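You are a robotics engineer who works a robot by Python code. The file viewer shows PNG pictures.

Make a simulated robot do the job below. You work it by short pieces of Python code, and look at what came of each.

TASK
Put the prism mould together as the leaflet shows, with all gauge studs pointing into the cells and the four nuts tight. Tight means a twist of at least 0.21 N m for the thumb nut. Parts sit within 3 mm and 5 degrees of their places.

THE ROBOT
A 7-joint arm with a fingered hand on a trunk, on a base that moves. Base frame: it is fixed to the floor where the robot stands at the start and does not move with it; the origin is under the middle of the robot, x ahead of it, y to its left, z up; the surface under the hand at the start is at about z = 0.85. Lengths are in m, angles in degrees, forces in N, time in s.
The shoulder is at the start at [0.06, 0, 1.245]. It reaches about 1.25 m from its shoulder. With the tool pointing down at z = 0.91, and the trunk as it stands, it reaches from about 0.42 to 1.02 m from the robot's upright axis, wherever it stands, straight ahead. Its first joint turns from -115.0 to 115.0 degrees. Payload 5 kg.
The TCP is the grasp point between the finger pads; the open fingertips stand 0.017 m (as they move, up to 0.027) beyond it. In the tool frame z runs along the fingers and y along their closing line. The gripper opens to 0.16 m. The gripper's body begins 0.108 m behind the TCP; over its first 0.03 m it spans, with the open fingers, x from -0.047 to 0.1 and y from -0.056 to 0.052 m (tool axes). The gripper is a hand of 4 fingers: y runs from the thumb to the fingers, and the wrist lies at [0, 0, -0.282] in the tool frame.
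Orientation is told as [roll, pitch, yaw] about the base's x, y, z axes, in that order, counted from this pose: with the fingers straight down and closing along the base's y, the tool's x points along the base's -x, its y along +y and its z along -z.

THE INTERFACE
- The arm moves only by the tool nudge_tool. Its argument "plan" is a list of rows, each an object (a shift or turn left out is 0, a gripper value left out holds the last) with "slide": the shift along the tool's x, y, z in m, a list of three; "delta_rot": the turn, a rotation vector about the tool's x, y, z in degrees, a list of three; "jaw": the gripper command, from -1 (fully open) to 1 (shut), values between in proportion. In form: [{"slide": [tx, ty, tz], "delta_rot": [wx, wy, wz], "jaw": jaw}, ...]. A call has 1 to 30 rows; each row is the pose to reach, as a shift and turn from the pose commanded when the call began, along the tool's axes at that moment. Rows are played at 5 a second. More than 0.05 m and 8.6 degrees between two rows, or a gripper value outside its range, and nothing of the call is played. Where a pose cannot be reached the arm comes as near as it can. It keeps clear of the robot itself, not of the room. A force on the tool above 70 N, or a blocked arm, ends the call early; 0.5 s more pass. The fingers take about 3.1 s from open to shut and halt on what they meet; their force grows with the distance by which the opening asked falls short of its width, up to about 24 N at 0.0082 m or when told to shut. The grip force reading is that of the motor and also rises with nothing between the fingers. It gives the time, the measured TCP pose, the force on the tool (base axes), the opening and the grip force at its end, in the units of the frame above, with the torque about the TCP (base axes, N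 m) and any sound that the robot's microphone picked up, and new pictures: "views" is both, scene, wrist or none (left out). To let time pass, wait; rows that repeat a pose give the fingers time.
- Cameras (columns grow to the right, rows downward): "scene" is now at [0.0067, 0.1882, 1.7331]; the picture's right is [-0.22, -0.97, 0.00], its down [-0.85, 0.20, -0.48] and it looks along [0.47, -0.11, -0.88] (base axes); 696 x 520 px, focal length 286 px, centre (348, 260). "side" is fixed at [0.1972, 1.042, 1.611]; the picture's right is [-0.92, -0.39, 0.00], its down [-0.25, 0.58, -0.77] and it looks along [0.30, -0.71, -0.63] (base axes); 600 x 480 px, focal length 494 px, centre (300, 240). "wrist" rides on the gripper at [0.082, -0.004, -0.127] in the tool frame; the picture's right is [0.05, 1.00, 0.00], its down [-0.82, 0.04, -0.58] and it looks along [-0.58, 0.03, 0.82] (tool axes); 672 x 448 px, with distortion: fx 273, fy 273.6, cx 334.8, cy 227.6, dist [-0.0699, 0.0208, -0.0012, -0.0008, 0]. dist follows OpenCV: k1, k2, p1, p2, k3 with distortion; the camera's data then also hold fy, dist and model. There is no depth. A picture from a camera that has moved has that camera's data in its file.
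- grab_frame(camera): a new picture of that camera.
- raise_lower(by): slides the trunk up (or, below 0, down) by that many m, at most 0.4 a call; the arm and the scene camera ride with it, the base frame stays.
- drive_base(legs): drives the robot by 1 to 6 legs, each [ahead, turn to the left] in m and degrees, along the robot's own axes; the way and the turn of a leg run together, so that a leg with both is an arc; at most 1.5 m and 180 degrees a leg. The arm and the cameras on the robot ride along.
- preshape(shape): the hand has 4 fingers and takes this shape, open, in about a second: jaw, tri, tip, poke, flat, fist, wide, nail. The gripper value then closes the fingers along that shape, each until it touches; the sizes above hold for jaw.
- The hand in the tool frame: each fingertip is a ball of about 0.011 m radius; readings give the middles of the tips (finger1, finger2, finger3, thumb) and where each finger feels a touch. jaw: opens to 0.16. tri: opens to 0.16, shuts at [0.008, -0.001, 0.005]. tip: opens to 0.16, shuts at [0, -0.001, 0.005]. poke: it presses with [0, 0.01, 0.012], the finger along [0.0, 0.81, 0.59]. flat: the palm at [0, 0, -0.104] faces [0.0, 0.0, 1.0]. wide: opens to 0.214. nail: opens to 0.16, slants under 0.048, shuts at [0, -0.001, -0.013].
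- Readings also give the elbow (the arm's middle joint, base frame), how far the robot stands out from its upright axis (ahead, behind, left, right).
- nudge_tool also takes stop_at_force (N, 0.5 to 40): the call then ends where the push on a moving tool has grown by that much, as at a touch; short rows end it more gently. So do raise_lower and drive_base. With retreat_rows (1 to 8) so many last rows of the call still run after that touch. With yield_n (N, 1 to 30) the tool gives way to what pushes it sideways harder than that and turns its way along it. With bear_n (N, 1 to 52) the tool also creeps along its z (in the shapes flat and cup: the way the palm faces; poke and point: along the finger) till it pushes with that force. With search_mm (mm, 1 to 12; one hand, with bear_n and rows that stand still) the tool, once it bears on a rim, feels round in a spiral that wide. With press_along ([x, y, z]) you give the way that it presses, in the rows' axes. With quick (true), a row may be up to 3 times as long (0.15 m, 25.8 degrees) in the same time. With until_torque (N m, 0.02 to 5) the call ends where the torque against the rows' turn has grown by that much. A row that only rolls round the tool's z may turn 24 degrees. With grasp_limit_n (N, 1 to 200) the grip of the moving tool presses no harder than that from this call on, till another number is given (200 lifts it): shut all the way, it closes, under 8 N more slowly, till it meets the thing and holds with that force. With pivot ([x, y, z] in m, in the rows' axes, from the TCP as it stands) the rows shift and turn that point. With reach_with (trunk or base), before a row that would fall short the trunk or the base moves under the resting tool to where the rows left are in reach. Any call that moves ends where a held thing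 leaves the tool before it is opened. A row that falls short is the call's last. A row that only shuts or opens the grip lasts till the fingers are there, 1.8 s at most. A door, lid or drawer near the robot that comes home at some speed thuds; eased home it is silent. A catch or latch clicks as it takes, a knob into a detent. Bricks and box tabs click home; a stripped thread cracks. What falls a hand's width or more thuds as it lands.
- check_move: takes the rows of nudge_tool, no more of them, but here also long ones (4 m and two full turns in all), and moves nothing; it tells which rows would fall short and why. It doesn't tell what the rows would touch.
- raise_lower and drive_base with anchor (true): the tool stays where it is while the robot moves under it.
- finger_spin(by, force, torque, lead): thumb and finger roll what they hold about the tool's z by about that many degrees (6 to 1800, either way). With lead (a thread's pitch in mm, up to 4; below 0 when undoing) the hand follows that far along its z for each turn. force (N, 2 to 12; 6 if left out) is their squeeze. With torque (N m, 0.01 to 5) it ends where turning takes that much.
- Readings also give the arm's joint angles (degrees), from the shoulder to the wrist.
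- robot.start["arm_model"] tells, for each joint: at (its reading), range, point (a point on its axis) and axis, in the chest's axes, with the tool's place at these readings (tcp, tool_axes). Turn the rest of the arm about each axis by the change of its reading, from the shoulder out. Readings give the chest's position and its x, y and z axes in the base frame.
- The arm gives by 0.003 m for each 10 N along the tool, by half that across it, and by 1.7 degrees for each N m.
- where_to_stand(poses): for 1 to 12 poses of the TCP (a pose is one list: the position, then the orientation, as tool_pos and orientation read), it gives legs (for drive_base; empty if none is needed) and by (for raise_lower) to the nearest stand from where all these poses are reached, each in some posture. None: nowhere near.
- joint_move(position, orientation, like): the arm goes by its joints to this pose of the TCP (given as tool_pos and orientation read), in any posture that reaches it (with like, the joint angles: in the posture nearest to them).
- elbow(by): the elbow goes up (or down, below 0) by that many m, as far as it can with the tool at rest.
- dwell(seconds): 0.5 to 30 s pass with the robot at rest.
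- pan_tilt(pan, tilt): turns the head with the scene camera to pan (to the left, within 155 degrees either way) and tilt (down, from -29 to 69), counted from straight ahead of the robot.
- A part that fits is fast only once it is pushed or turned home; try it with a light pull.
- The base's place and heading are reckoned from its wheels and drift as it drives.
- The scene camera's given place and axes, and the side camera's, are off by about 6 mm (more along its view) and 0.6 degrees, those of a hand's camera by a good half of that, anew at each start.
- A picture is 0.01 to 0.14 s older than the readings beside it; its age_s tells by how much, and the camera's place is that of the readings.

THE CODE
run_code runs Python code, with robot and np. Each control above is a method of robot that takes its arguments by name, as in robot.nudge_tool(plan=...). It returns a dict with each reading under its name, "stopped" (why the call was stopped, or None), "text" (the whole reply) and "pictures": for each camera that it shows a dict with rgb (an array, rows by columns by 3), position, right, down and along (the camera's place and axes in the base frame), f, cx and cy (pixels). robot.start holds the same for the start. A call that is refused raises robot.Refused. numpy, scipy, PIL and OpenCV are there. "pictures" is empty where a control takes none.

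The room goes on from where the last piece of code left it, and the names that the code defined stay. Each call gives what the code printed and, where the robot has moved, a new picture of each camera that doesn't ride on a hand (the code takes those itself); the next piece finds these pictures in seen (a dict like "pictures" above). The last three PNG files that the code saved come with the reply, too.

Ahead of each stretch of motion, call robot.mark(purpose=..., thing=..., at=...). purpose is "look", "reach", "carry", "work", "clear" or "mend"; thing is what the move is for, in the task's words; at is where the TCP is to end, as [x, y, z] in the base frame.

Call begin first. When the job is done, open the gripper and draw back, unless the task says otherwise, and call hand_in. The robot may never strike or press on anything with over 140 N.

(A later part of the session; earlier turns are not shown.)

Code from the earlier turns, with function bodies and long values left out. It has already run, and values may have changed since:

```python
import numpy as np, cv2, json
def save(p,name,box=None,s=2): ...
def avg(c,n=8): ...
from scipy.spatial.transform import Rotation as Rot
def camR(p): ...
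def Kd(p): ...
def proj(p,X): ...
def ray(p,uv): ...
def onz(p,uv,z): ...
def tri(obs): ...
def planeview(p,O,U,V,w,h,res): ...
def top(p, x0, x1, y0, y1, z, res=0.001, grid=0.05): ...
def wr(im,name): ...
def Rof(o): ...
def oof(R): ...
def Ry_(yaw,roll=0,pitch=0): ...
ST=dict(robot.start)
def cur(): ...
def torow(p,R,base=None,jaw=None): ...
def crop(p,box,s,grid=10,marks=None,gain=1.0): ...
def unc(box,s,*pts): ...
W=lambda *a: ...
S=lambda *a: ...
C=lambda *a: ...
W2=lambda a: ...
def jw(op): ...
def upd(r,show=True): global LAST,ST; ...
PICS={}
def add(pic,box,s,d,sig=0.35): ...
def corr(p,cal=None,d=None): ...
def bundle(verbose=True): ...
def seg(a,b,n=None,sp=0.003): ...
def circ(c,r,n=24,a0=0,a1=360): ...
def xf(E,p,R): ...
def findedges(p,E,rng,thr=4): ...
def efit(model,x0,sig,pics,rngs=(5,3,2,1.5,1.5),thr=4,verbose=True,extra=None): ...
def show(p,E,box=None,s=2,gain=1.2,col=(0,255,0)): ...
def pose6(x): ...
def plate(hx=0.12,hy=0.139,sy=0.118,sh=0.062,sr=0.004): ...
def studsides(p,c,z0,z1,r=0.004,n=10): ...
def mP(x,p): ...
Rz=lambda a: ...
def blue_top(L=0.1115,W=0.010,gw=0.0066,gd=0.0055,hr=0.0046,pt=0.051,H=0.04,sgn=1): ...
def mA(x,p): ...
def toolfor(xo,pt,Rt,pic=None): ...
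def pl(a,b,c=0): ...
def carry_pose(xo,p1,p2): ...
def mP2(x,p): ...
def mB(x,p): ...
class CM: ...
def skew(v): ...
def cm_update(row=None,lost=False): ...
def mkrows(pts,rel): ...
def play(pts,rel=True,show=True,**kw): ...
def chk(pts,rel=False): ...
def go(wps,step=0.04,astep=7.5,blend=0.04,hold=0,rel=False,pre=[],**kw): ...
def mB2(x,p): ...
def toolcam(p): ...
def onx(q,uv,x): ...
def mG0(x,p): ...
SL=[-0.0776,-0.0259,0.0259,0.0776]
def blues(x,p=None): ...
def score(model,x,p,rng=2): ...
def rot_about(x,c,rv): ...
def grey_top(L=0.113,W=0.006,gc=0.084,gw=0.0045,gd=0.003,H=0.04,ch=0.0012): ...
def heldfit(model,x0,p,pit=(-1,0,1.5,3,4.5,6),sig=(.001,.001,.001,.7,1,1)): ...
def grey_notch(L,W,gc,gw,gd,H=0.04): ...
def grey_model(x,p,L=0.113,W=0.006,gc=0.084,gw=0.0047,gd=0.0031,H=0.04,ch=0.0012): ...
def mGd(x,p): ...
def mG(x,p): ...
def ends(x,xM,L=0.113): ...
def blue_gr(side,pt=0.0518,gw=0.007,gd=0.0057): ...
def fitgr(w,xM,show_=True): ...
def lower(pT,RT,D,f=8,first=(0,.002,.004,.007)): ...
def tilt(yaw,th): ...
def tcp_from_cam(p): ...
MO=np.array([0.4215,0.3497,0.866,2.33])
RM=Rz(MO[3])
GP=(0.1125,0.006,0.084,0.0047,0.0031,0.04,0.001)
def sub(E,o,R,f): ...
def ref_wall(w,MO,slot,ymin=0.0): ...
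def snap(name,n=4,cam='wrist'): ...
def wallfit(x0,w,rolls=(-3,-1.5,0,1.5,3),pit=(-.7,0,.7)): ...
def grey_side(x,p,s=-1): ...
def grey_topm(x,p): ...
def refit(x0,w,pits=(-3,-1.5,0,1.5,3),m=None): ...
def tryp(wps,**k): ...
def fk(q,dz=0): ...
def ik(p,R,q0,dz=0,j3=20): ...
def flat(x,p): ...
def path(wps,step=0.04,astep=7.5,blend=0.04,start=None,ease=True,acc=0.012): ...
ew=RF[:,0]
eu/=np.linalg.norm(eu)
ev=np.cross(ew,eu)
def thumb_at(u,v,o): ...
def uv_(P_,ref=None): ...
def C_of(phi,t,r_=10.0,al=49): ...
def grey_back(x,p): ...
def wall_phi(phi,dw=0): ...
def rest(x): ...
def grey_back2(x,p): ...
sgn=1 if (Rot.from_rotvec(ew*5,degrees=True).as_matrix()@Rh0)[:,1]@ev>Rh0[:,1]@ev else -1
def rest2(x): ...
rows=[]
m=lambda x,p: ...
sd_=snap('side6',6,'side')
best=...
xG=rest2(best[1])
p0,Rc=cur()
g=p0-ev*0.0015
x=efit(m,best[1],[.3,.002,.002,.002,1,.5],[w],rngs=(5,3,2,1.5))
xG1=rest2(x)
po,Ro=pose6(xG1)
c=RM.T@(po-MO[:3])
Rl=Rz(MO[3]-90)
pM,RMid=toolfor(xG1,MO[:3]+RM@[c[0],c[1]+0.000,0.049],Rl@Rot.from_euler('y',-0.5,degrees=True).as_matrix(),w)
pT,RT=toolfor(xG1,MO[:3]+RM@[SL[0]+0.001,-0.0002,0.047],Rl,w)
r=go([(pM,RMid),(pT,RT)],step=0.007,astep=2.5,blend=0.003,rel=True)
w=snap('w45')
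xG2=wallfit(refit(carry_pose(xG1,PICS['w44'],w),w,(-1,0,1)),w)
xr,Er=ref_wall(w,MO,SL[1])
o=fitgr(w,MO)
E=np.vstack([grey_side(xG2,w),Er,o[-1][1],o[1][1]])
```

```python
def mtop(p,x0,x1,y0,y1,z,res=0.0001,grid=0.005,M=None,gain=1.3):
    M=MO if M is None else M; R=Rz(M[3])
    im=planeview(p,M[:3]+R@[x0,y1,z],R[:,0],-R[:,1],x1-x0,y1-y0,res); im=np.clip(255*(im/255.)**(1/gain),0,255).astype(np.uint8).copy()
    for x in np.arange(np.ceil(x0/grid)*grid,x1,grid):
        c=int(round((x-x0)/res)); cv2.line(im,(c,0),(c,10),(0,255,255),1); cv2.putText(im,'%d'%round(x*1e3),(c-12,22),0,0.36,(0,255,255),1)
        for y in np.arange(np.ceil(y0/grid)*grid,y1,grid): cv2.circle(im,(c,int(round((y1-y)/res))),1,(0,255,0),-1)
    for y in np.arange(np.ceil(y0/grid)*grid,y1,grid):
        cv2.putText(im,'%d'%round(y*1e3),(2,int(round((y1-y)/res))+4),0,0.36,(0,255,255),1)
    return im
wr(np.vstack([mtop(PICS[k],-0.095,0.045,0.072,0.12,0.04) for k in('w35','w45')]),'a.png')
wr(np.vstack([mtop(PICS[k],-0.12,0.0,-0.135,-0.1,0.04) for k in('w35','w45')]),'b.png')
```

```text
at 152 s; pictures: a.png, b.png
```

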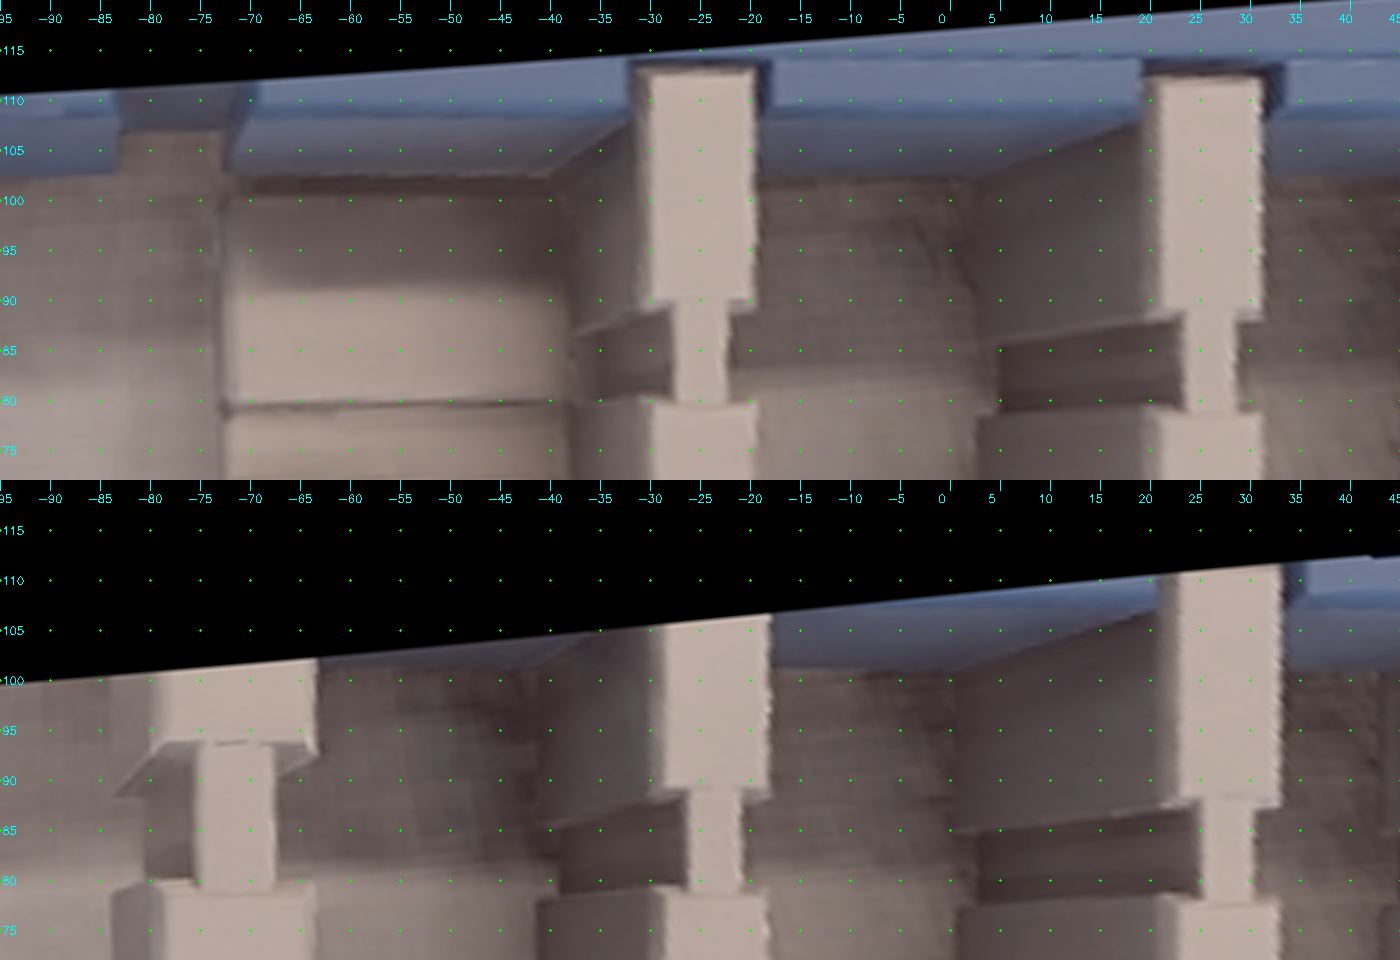

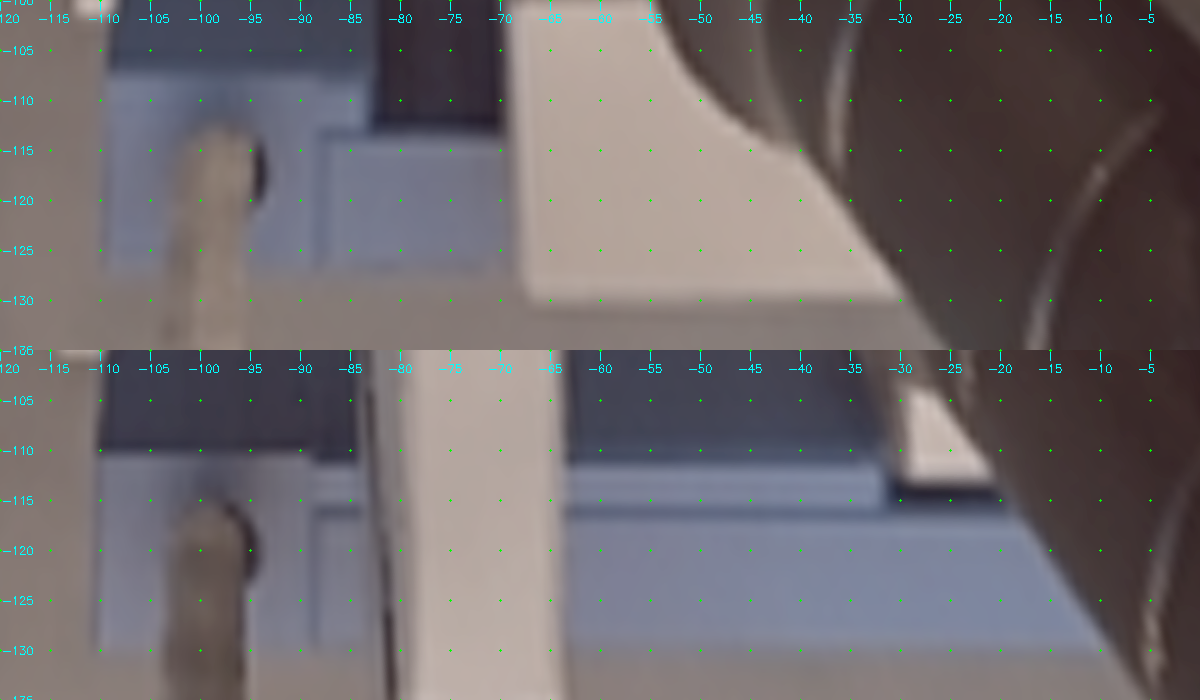

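```python
import inspect
print(cur(), CM.p, oof(CM.R))
print(xG2, MO)
```

```text
(array([0.3406, 0.3446, 0.9443]), array([[-0.0652,  0.9956,  0.0666],
       [ 0.9956,  0.0605,  0.0711],
       [ 0.0668,  0.071 , -0.9952]])) [0.3404 0.3452 0.9428] [  4.0961   4.1471 -86.0445]
[  0.3431   0.3457   0.914   -0.4782   0.8439 -87.7112] [0.4215 0.3497 0.866  2.33  ]
at 152 s; pictures: none, as the robot has not moved
```

```python
w=PICS['w45']; save(w,'a.png',s=2)
```

```text
at 152 s; pictures: a.png
```

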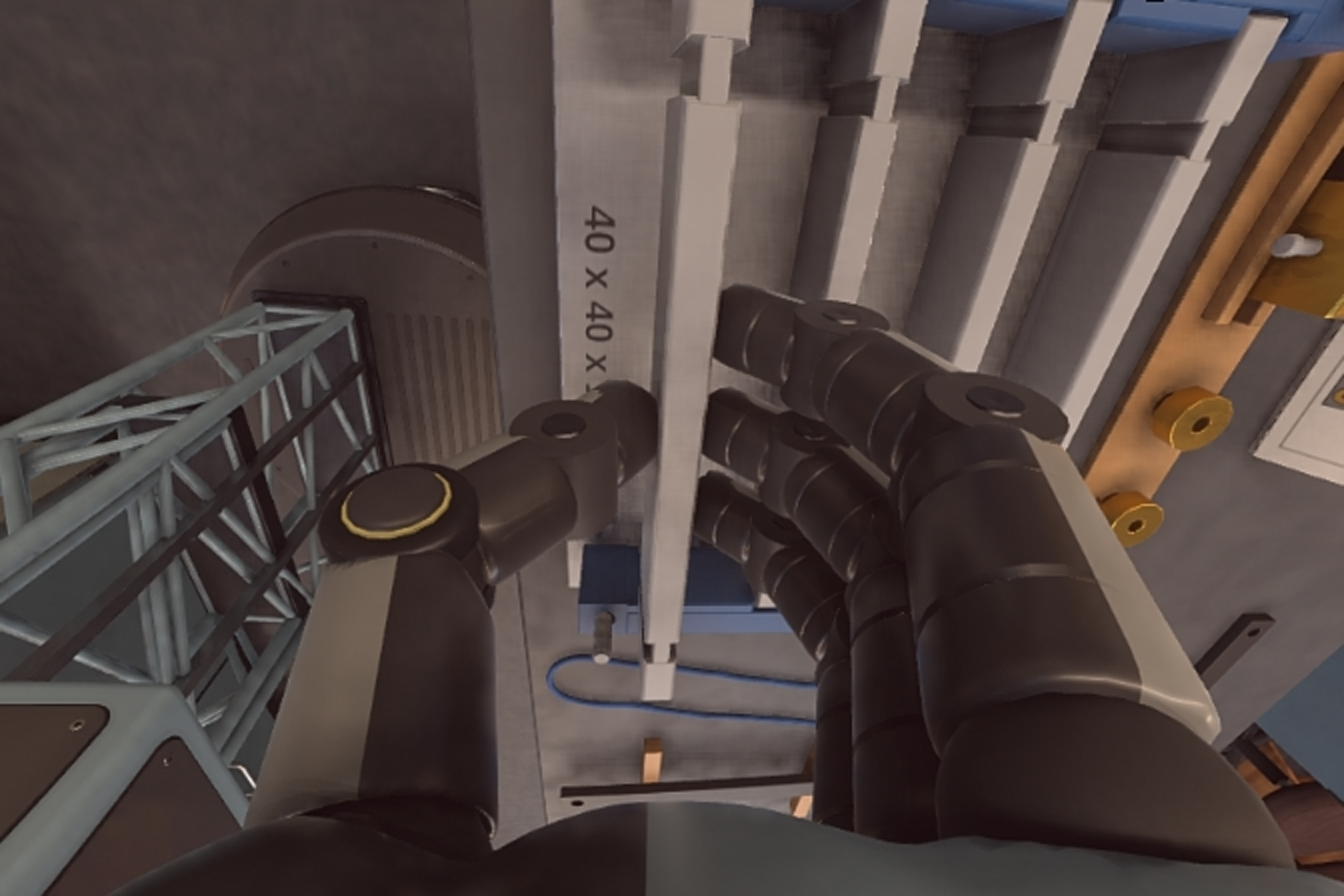

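```python
RM=Rz(MO[3])
pt=MO[:3]+RM@[-0.0762,-0.0008,0.044]
Rt_=Rot.from_euler('xyz',[0,0.3,-88.05],degrees=True).as_matrix()
pT,RT=toolfor(xG2,pt,Rt_,w)
print(pT,oof(RT))
robot.mark(purpose='carry',thing='fourth grey wall',at=(pT-[0,0,0.044]).tolist())
p0,R0=cur()
r=play([((p0+pT)/2+[0,0,0.001],RT),(pT,RT),(pT-[0,0,.002],RT),(pT-[0,0,.004],RT),(pT-[0,0,.007],RT),(pT-[0,0,.010],RT),(pT-[0,0,.014],RT)],stop_at_force=2.5)
w46=snap('w46'); save(w46,'a.png',s=2)
print(cur()[0]-pT)
```

```text
[0.3427 0.3451 0.9402] [  4.5427   3.2715 -86.5663]
Traceback (most recent call last):
  File "code77", line 8, in <module>
    r=play([((p0+pT)/2+[0,0,0.001],RT),(pT,RT),(pT-[0,0,.002],RT),(pT-[0,0,.004],RT),(pT-[0,0,.007],RT),(pT-[0,0,.010],RT),(pT-[0,0,.014],RT)],stop_at_force=2.5)
  File "code20", line 29, in play
    r=upd(robot.nudge_tool(plan=rows,**kw),show)
          ~~~~~~~~~~~~~~~~^^^^^^^^^^^^^^^^
Refused: row 1 steps farther than a row can; nothing moved
at 152 s; pictures: scene, side
```

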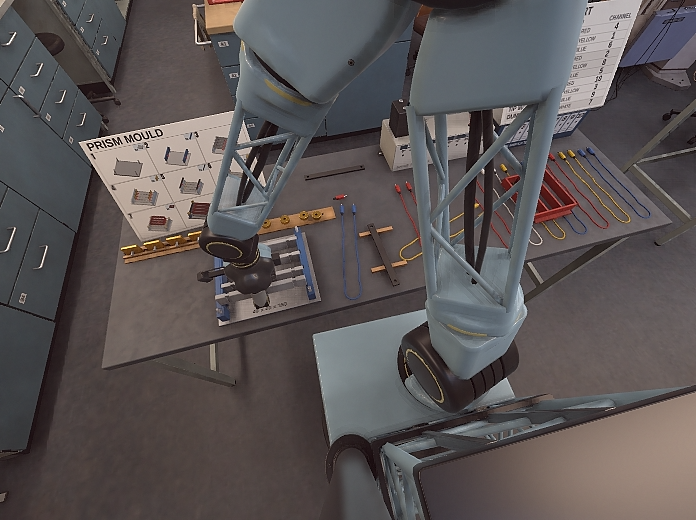

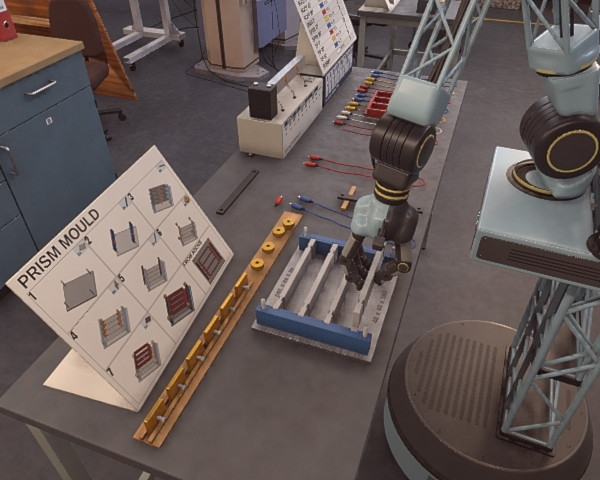

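```python
print(p0,oof(R0),pT,oof(RT))
print(mkrows([((p0+pT)/2+[0,0,0.001],RT),(pT,RT)],True))
print(ST['tool_pos'],ST['orientation'])
```

```text
[0.3406 0.3446 0.9443] [0. 0. 0.] [0.3427 0.3451 0.9402] [-0.5244 -0.4996 -0.3413]
[{'slide': [6.499963004402843e-05, 0.0009621080932957144, 0.0010826709489476828], 'delta_rot': [6.702214689987792, -0.793402920731802, -85.96581726511829]}, {'slide': [-1.4633849465245656e-05, 0.0017817317714944956, 0.004155010075023258], 'delta_rot': [6.702214689987792, -0.793402920731802, -85.96581726511829]}]
[0.3406422291391952, 0.34463572890919325, 0.9442512010813744] [4.077722467359388, 3.827533108679153, -86.25156343356917]
at 152 s; pictures: none, as the robot has not moved
```

```python
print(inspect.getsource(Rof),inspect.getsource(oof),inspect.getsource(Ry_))
R0=np.diag([-1.,1,-1])
import types,builtins
used=set()
def names(c):
    s=set(c.co_names)
    for k in c.co_consts:
        if isinstance(k,types.CodeType): s|=names(k)
    return s
G=globals()
fn=[k for k,v in G.items() if isinstance(v,types.FunctionType) and v.__globals__ is G]
for k in fn: used|={n for n in names(G[k].__code__) if n in G}
print(sorted(fn)); print(sorted(used-set(fn)))
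print(oof(cur()[1]),oof(CM.R))
```

```text
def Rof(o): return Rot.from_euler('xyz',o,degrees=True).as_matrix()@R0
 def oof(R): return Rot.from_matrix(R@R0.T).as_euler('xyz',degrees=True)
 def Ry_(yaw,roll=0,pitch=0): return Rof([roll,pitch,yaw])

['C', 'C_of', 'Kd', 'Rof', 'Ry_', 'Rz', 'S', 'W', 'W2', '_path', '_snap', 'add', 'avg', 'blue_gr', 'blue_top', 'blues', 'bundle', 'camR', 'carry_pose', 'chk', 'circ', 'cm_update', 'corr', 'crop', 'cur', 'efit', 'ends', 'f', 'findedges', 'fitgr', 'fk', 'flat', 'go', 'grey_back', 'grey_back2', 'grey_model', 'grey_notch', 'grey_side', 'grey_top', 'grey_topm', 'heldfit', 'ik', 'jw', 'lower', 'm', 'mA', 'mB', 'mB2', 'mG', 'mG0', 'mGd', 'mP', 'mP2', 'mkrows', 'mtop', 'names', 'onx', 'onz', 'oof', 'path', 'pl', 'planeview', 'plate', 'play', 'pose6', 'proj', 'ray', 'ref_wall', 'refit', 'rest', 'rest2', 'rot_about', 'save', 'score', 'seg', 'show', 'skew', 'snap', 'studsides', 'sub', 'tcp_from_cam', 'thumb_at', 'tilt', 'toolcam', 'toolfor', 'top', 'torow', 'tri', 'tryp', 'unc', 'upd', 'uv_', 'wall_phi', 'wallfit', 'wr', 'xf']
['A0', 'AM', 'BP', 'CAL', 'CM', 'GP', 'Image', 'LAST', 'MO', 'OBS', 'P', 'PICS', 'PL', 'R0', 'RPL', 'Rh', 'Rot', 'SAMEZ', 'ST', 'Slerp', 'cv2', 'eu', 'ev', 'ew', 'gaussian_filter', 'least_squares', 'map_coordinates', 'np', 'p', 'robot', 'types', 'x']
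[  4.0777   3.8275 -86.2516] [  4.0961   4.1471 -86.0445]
at 152 s; pictures: none, as the robot has not moved
```

```python
pT,RT=toolfor(xG2,pt,Rt_,w)
print(pT,oof(RT))
robot.mark(purpose='carry',thing='fourth grey wall',at=(pT-[0,0,0.044]).tolist())
pa,Ra=cur()
r=play([((pa+pT)/2+[0,0,0.001],RT),(pT,RT),(pT-[0,0,.002],RT),(pT-[0,0,.004],RT),(pT-[0,0,.007],RT),(pT-[0,0,.010],RT),(pT-[0,0,.014],RT)],stop_at_force=2.5)
w46=snap('w46'); save(w46,'a.png',s=2)
print(cur()[0]-pT)
```

```text
[0.3427 0.3451 0.9402] [  4.5427   3.2715 -86.5663]
t 153.8 pos [0.342, 0.3457, 0.9304] ori [4.5, 3.6, -86.2] F [0.6, -1.0, -8.5] M [-0.02, 0.06, 0.02] open 0.0077 grip 23.3 stopped stopped in row 7: the force on the tool changed by as much as was asked; the commanded pose now lies on the row's line, as far along as the tool got
[-0.0008  0.0012 -0.0104]
at 154 s; pictures: scene, side, a.png
```

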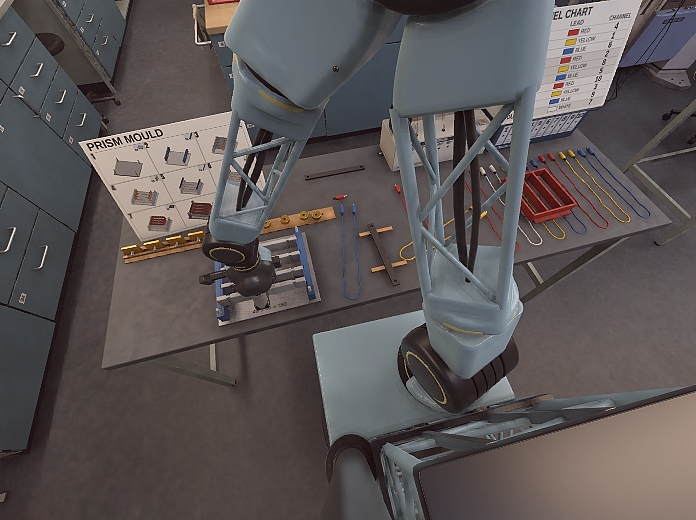

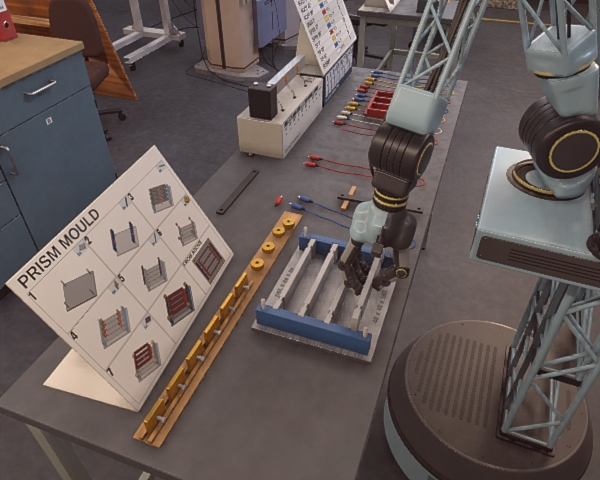

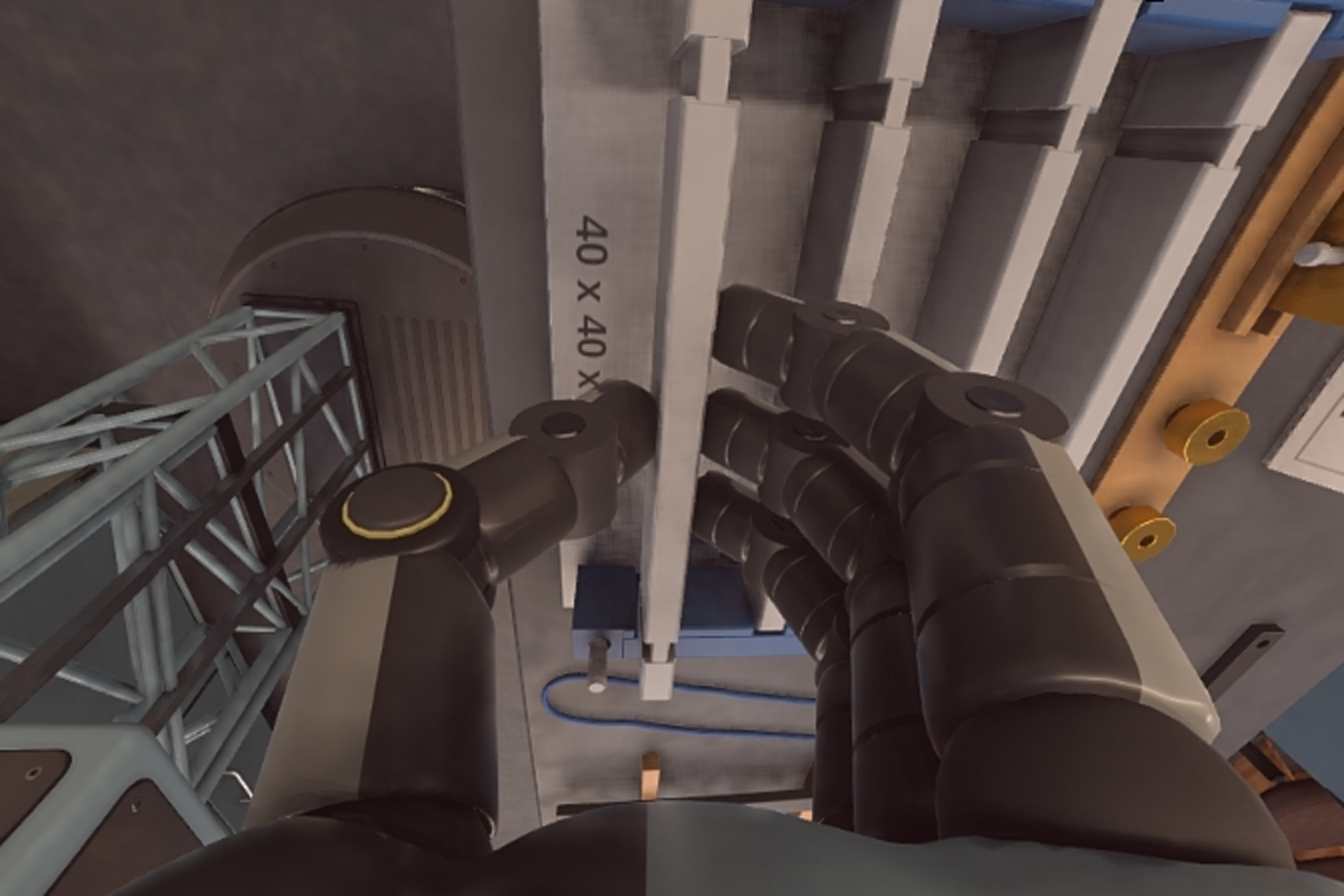

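```python
pa,Ra=cur()
r=lower(pa,Ra,0.0336,f=8,first=(.002,.005))
print(r['text'])
w47=snap('w47'); save(w47,'a.png',s=2)
```

```text
t 156.3 pos [0.3425, 0.3461, 0.8979] ori [4.4, 3.6, -86.1] F [-0.1, 0.5, -8.1] M [-0.07, 0.05, 0.03] open 0.0077 grip 24.1 stopped stopped in row 10: the force on the tool changed by as much as was asked; the commanded pose now lies on the row's line, as far along as the tool got
sank 0.0319 of 0.0336
clock: 156.3
tool_pos: [0.3425, 0.3461, 0.8979]
orientation: [4.4, 3.6, -86.1]
wrist_force: [-0.1, 0.5, -8.1]
moment: [-0.07, 0.05, 0.03]
opening: 0.0077
gripper_force: 24.1
shape: jaw
fingertips: [[0.0299, 0.0159, 0.0067], [-0.0004, 0.0152, 0.0062], [-0.0303, 0.0145, 0.0056], [0.0004, -0.0135, 0.0039]]
touch: [[0.0314, 0.0082, 0.0051], [-0.0004, 0.0066, 0.0061], [-0.0301, 0.0045, 0.0046], [0.0007, -0.0051, 0.0039]]
joint angles: [-26.1, 21.5, 28.0, 138.7, -34.1, 19.5, 80.2]
elbow: [0.2487, 0.1143, 1.584]
joints allow a turn about the tool's z of: [160.0, -290.0]
trunk travel left (down, up): [-0.485, 0.505]
robot x, y, heading: [0.0, 0.0053, 0.0]
stands out: [0.408, 0.31, 0.443, 0.35]
chest position: [-0.0002, 0.0006, 1.1302]
chest axes: [[1.0, 0.0, -0.0002], [0.0, 1.0, -0.0004], [0.0002, 0.0004, 1.0]]
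head pan, tilt: [-12.9, 61.1]
stopped in row 10: the force on the tool changed by as much as was asked; the commanded pose now lies on the row's line, as far along as the tool got
at 156 s; pictures: scene, side, a.png
```

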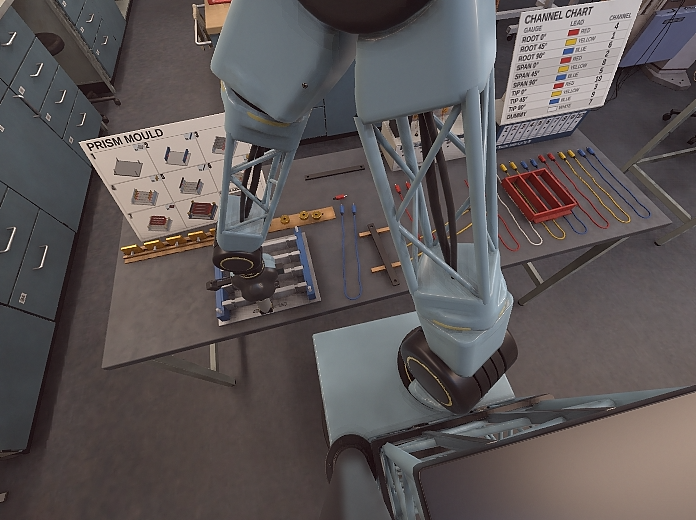

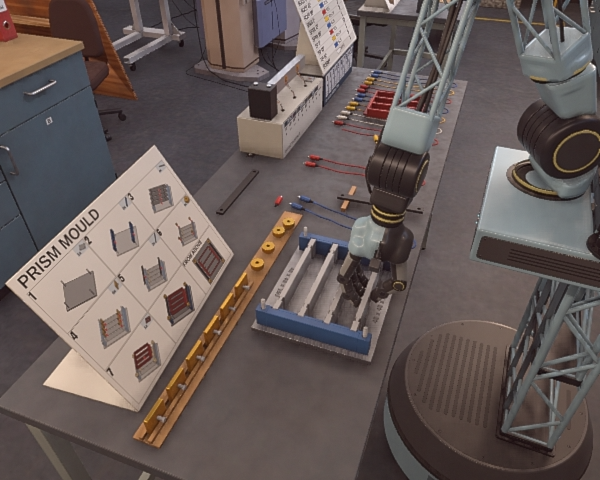

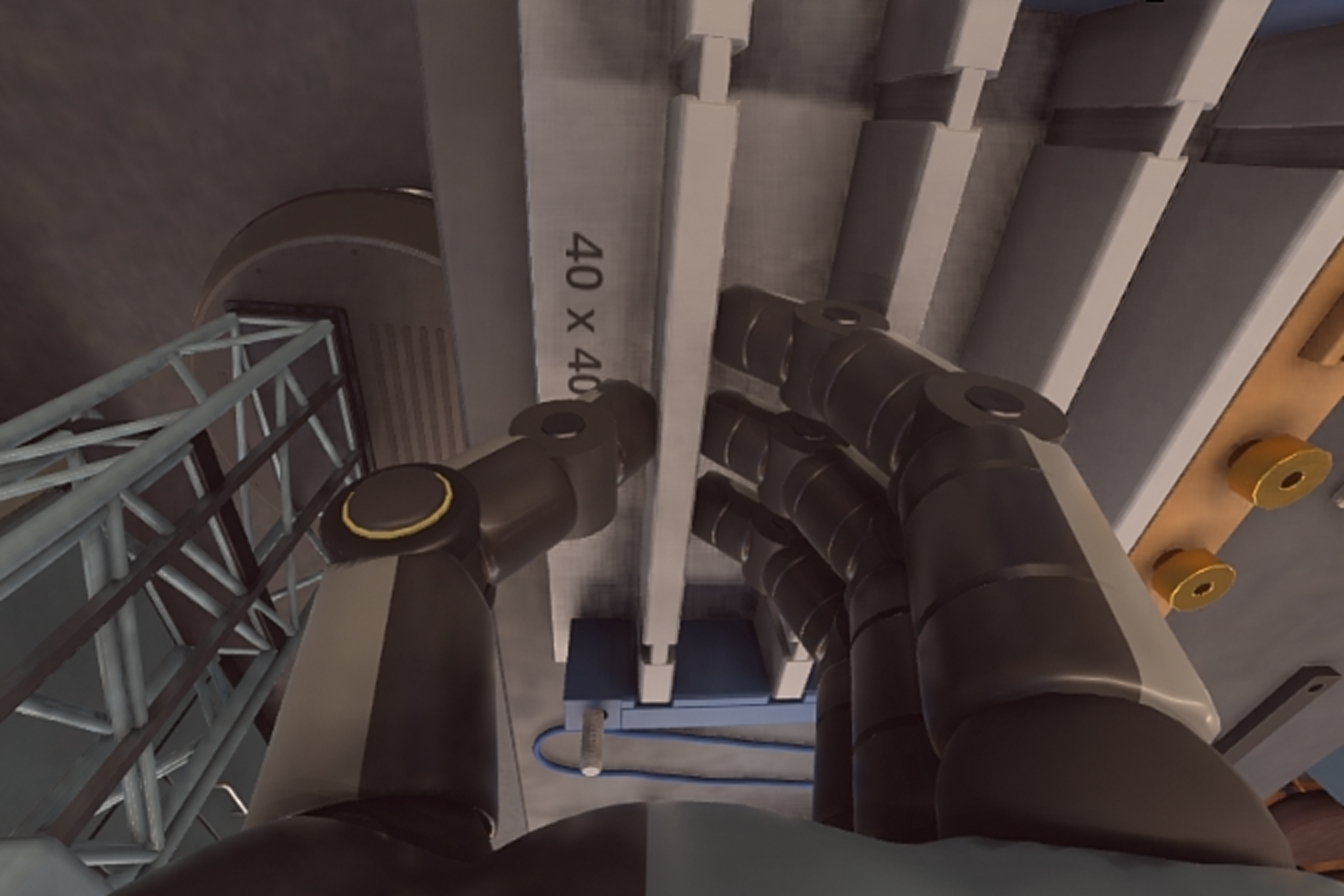

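```python
s48=snap('s48',6,'scene'); d48=snap('d48',6,'side')
wr(crop(d48,(125,255,275,455),6,grid=20),'a.png')
wr(crop(s48,(110,205,260,275),9,grid=20),'b.png')
print({k:(v.get('cam'),np.round(v['tcp'],3).tolist(),np.round(oof(v['Rt'])).tolist()) for k,v in PICS.items() if v.get('cam','wrist')=='wrist'})
```

```text
{'w0': (None, [0.697, 0.24, 1.076], [-0.0, 0.0, 0.0]), 'w1': (None, [0.712, 0.081, 0.965], [0.0, 0.0, -88.0]), 'w2': ('wrist', [0.714, 0.082, 0.884], [0.0, 0.0, -88.0]), 'w3': ('wrist', [0.415, 0.422, 0.99], [0.0, 0.0, 2.0]), 'w4': ('wrist', [0.406, 0.467, 0.964], [1.0, -0.0, 2.0]), 'w5': ('wrist', [0.406, 0.469, 0.898], [2.0, -0.0, 2.0]), 'w6': ('wrist', [0.614, -0.306, 0.962], [-0.0, 0.0, -87.0]), 'w7': ('wrist', [0.614, -0.307, 0.884], [0.0, -0.0, -87.0]), 'w8': ('wrist', [0.413, 0.196, 0.983], [-0.0, 0.0, 2.0]), 'w9': ('wrist', [0.413, 0.233, 0.964], [1.0, -1.0, 2.0]), 'w10': ('wrist', [0.414, 0.236, 0.899], [2.0, -1.0, 2.0]), 'w11': ('wrist', [0.384, 0.643, 0.929], [0.0, -0.0, 6.0]), 'w12': ('wrist', [0.384, 0.644, 0.885], [0.0, -0.0, 6.0]), 'w13': ('wrist', [0.5, 0.375, 0.949], [1.0, -0.0, -88.0]), 'w14': ('wrist', [0.5, 0.374, 0.946], [3.0, -5.0, -88.0]), 'w15': ('wrist', [0.502, 0.375, 0.899], [3.0, -5.0, -88.0]), 'w16': ('wrist', [0.71, -0.55, 0.93], [25.0, 0.0, -90.0]), 'w17': ('wrist', [0.724, -0.546, 0.915], [27.0, -0.0, -90.0]), 'w18': ('wrist', [0.725, -0.546, 0.881], [30.0, 0.0, -90.0]), 'w19': ('wrist', [0.724, -0.545, 0.879], [30.0, 0.0, -90.0]), 'w20': ('wrist', [0.713, -0.547, 0.912], [30.0, 0.0, -90.0]), 'w21': ('wrist', [0.447, 0.349, 0.948], [12.0, 1.0, -88.0]), 'w22': ('wrist', [0.446, 0.347, 0.941], [10.0, 1.0, -88.0]), 'w23': ('wrist', [0.445, 0.348, 0.894], [10.0, 1.0, -88.0]), 'w24': ('wrist', [0.724, -0.083, 0.925], [-0.0, -0.0,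 -87.0]), 'w25': ('wrist', [0.715, 0.012, 0.885], [0.0, -0.0, -86.0]), 'w26': ('wrist', [0.718, -0.083, 0.885], [0.0, -0.0, -91.0]), 'w27': ('wrist', [0.718, -0.083, 0.884], [3.0, -0.0, -91.0]), 'w28': ('wrist', [0.399, 0.353, 0.947], [3.0, 0.0, -88.0]), 'w29': ('wrist', [0.399, 0.355, 0.917], [4.0, -1.0, -87.0]), 'w30': ('wrist', [0.398, 0.351, 0.943], [5.0, 6.0, -87.0]), 'w31': ('wrist', [0.4, 0.353, 0.933], [5.0, 6.0, -87.0]), 'w32': ('wrist', [0.4, 0.354, 0.899], [5.0, 6.0, -87.0]), 'w33': ('wrist', [0.361, -0.539, 0.94], [4.0, 6.0, -86.0]), 'w34': ('wrist', [0.361, -0.539, 0.886], [4.0, 6.0, -86.0]), 'w35': ('wrist', [0.346, 0.35, 0.963], [4.0, 6.0, -88.0]), 'w36': ('wrist', [0.374, 0.343, 0.945], [30.0, -8.0, -86.0]), 'w37': ('wrist', [0.377, 0.335, 0.907], [30.0, -8.0, -85.0]), 'w38': ('wrist', [0.381, 0.338, 0.908], [30.0, -8.0, -85.0]), 'w39': ('wrist', [0.391, 0.338, 0.929], [30.0, -8.0, -85.0]), 'w40': ('wrist', [0.37, 0.338, 0.92], [37.0, -8.0, -85.0]), 'w41': ('wrist', [0.345, 0.338, 0.921], [29.0, -8.0, -85.0]), 'w42': ('wrist', [0.348, 0.339, 0.923], [4.0, -7.0, -87.0]), 'w43': ('wrist', [0.354, 0.342, 0.917], [4.0, -7.0, -87.0]), 'w44': ('wrist', [0.355, 0.343, 0.917], [4.0, -7.0, -87.0]), 'w45': ('wrist', [0.341, 0.345, 0.944], [4.0, 4.0, -86.0]), 'w46': ('wrist', [0.342, 0.346, 0.93], [5.0, 4.0, -86.0]), 'w47': ('wrist', [0.343, 0.346, 0.897], [5.0, 4.0, -86.0])}
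at 156 s; pictures: a.png, b.png
```

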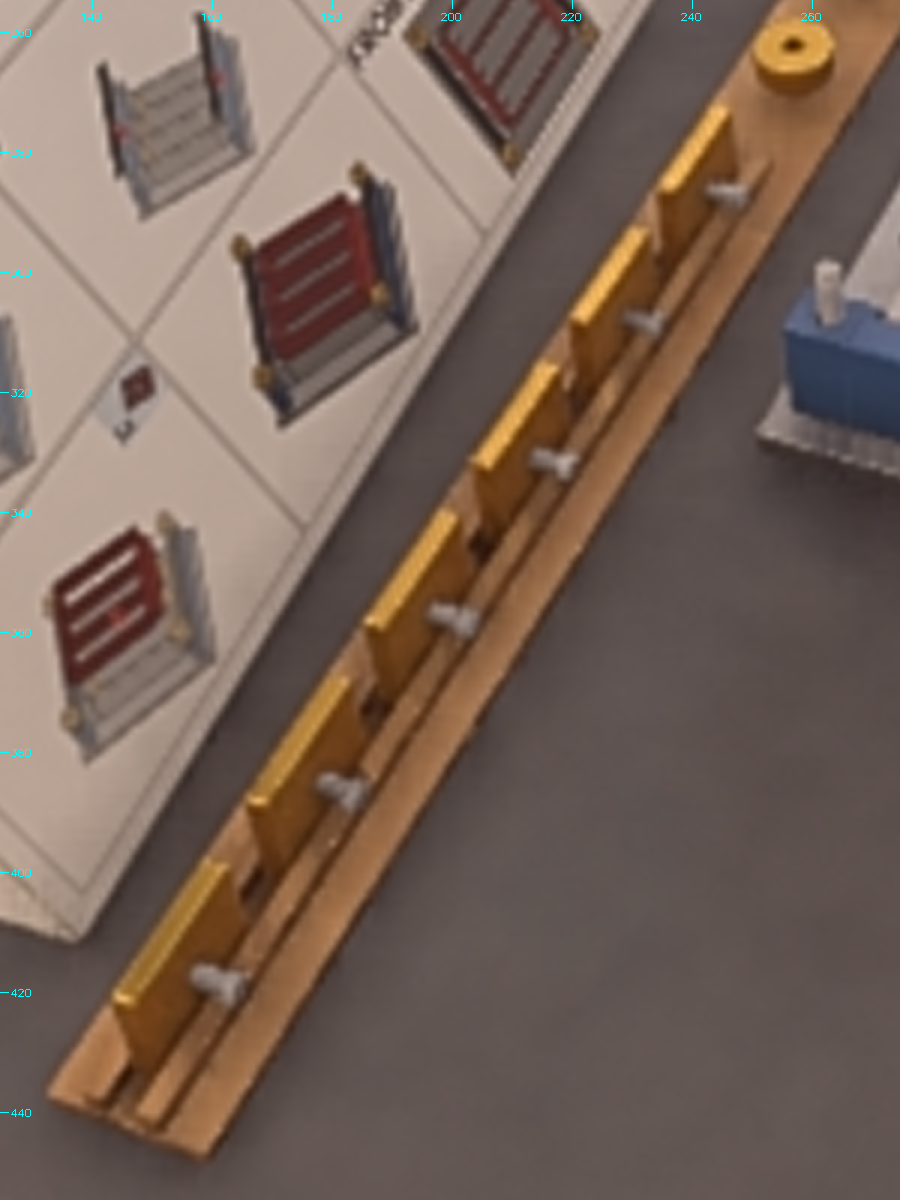

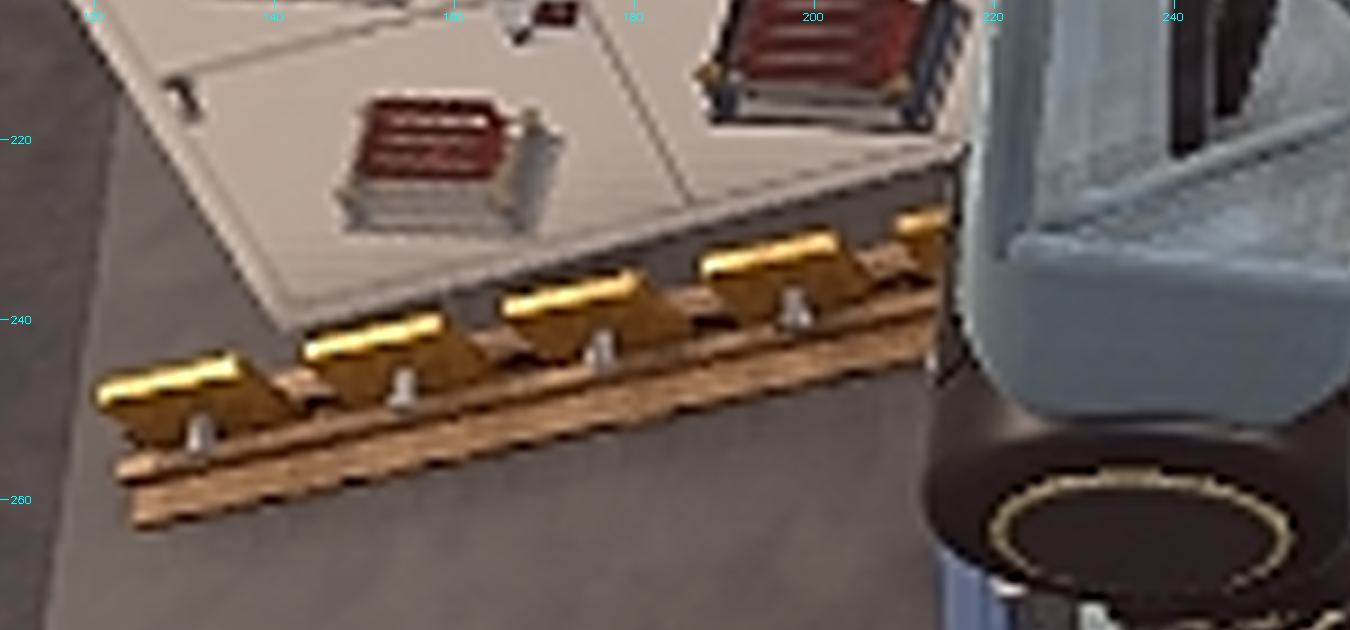

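```python
ims=[]
for k in ['w3','w4','w5','w11','w12','w13','w14','w15','w8']:
    q=PICS[k]; 
    pts_=np.array([[0.597-0.04*(y-0.41),y,0.88] for y in (0.41,0.476,0.542,0.608,0.674,0.74)])
    print(k,proj(q,pts_).round().tolist())
wr(crop(PICS['w12'],(0,0,672,448),2,grid=50),'a.png')
wr(crop(PICS['w5'],(0,0,672,448),2,grid=50),'b.png')
wr(crop(PICS['w13'],(0,0,672,448),2,grid=50),'c.png')
```

```text
w3 [[314.0, 288.0], [365.0, 290.0], [416.0, 291.0], [465.0, 292.0], [512.0, 293.0], [558.0, 293.0]]
w4 [[273.0, 304.0], [327.0, 306.0], [381.0, 307.0], [433.0, 308.0], [483.0, 308.0], [530.0, 308.0]]
w5 [[260.0, 359.0], [325.0, 360.0], [388.0, 360.0], [449.0, 359.0], [506.0, 357.0], [561.0, 356.0]]
w11 [[100.0, 318.0], [158.0, 324.0], [217.0, 330.0], [275.0, 336.0], [332.0, 340.0], [388.0, 344.0]]
w12 [[68.0, 358.0], [135.0, 365.0], [200.0, 371.0], [266.0, 376.0], [330.0, 381.0], [393.0, 384.0]]
w13 [[470.0, 131.0], [504.0, 21.0], [575.0, -180.0], [1305.0, -1849.0], [53452.0, -135239.0], [10476796156136.0, -30853949746736.0]]
w14 [[468.0, 127.0], [507.0, 12.0], [605.0, -236.0], [2648.0, -4730.0], [1549487.0, -3941132.0], [nan, nan]]
w15 [[500.0, 155.0], [565.0, 15.0], [931.0, -592.0], [127648.0, -227131.0], [nan, nan], [nan, nan]]
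w8 [[484.0, 305.0], [531.0, 305.0], [576.0, 306.0], [621.0, 307.0], [666.0, 308.0], [714.0, 310.0]]
at 156 s; pictures: a.png, b.png, c.png
```

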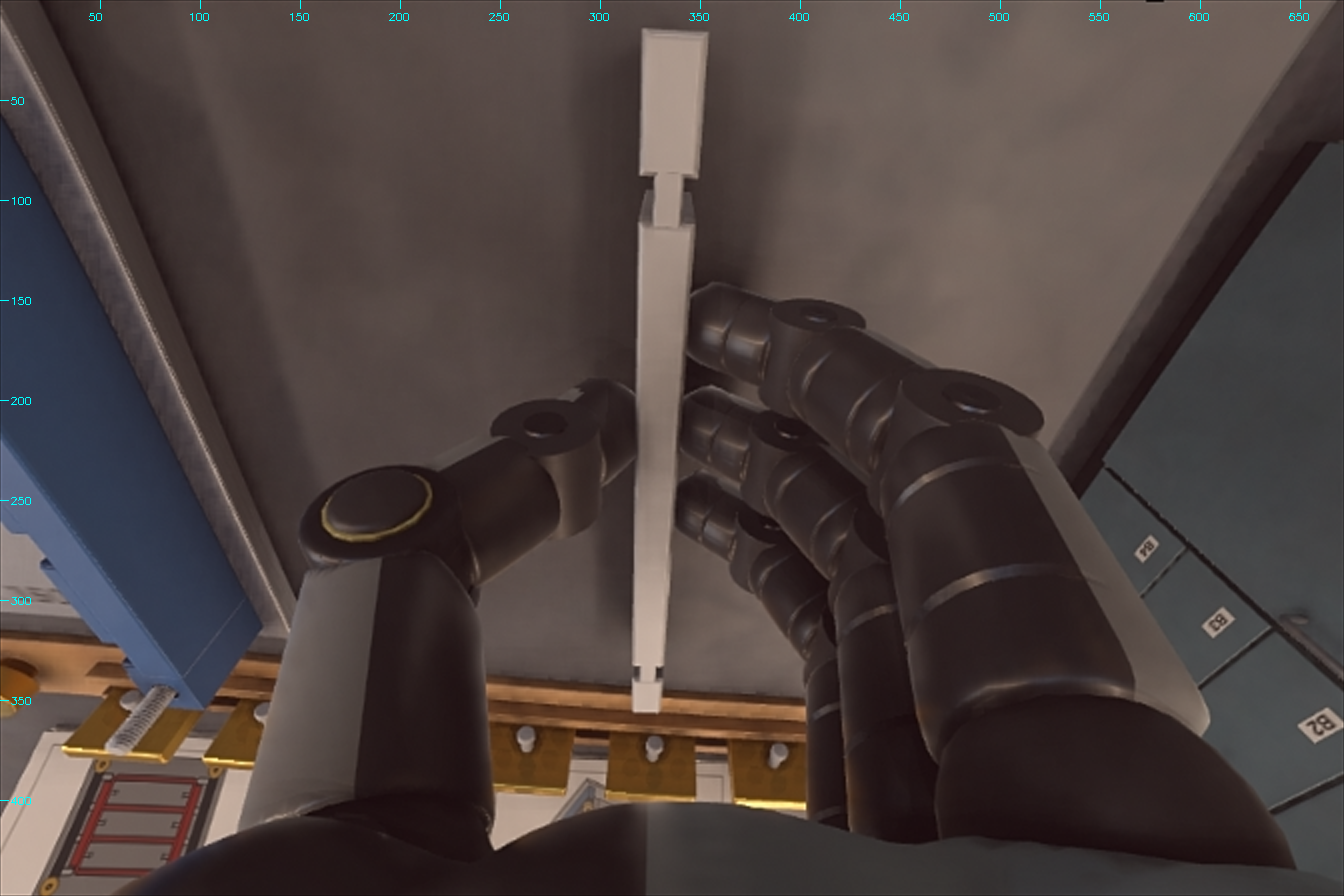

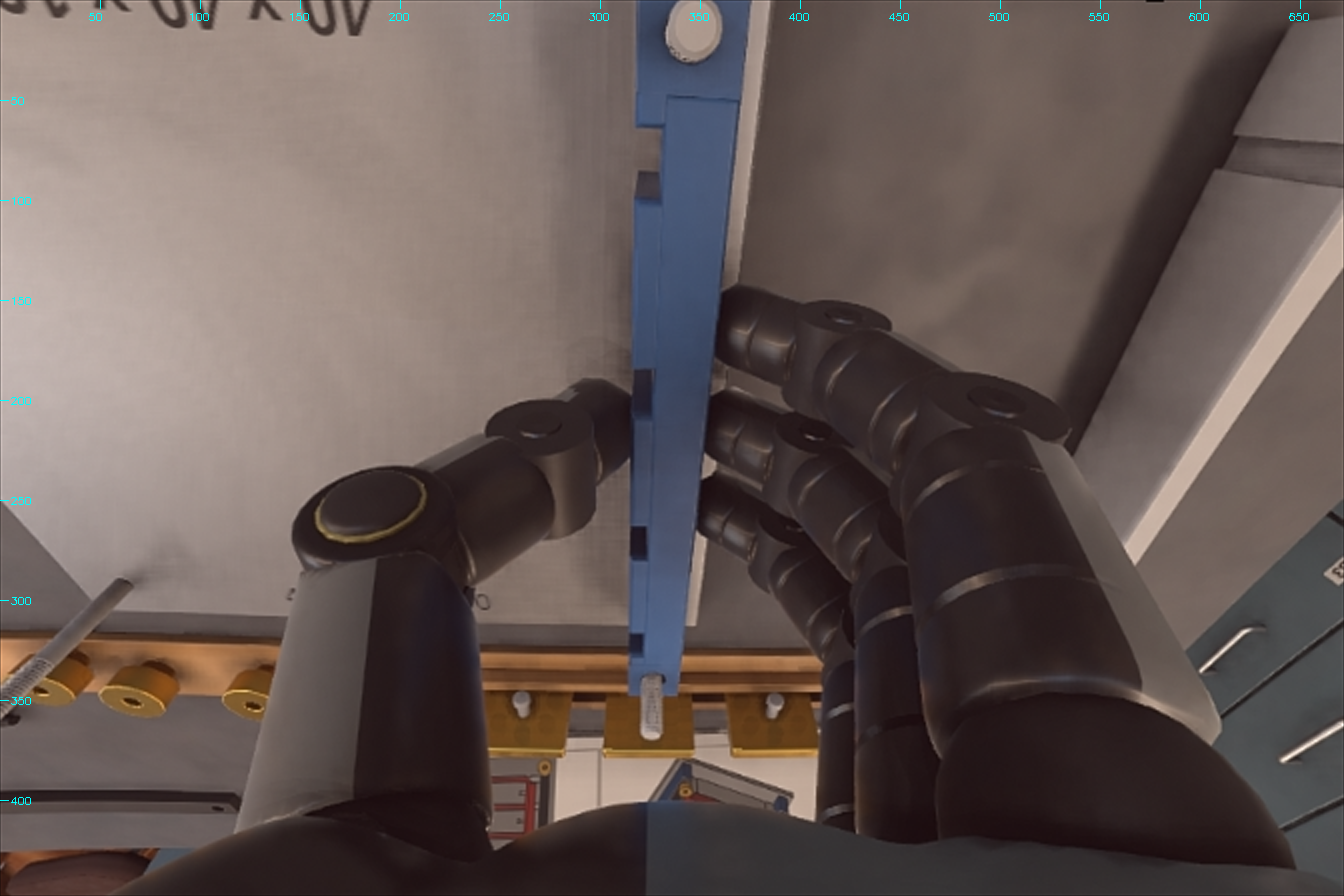

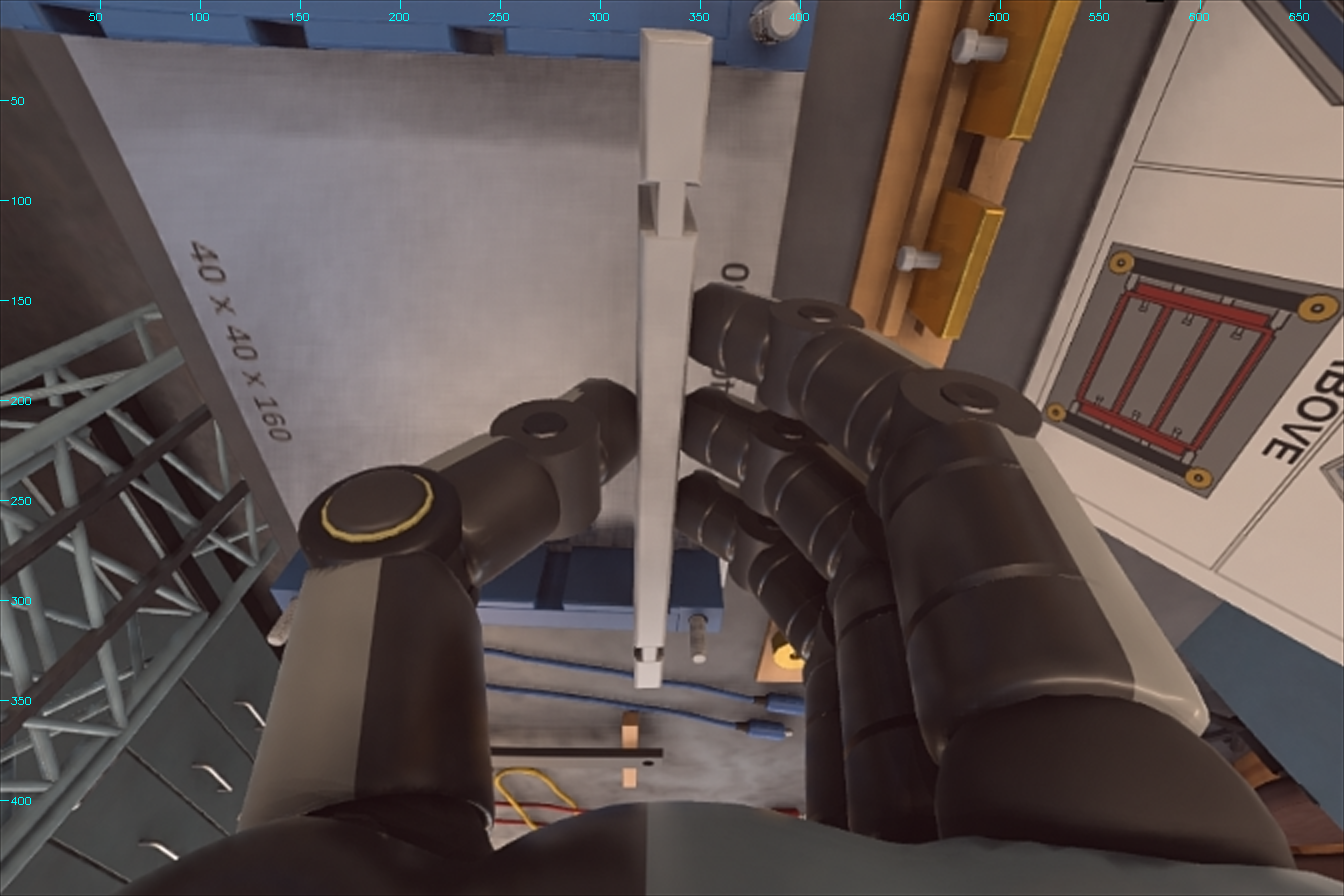

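```python
wr(np.hstack([crop(PICS['w13'],(440,0,550,180),6,grid=10,gain=1.3),crop(PICS['w15'],(470,0,590,180),6,grid=10,gain=1.3)]),'a.png')
wr(np.vstack([crop(PICS['w24'],(200,120,480,280),4,grid=20,gain=1.8),crop(PICS['w44'],(200,120,480,280),4,grid=20,gain=1.8)]),'b.png')
wr(np.vstack([crop(PICS['w12'],(240,345,410,410),8,grid=10,gain=1.3),crop(PICS['w5'],(240,325,410,390),8,grid=10,gain=1.3)]),'c.png')
```

```text
at 156 s; pictures: a.png, b.png, c.png
```

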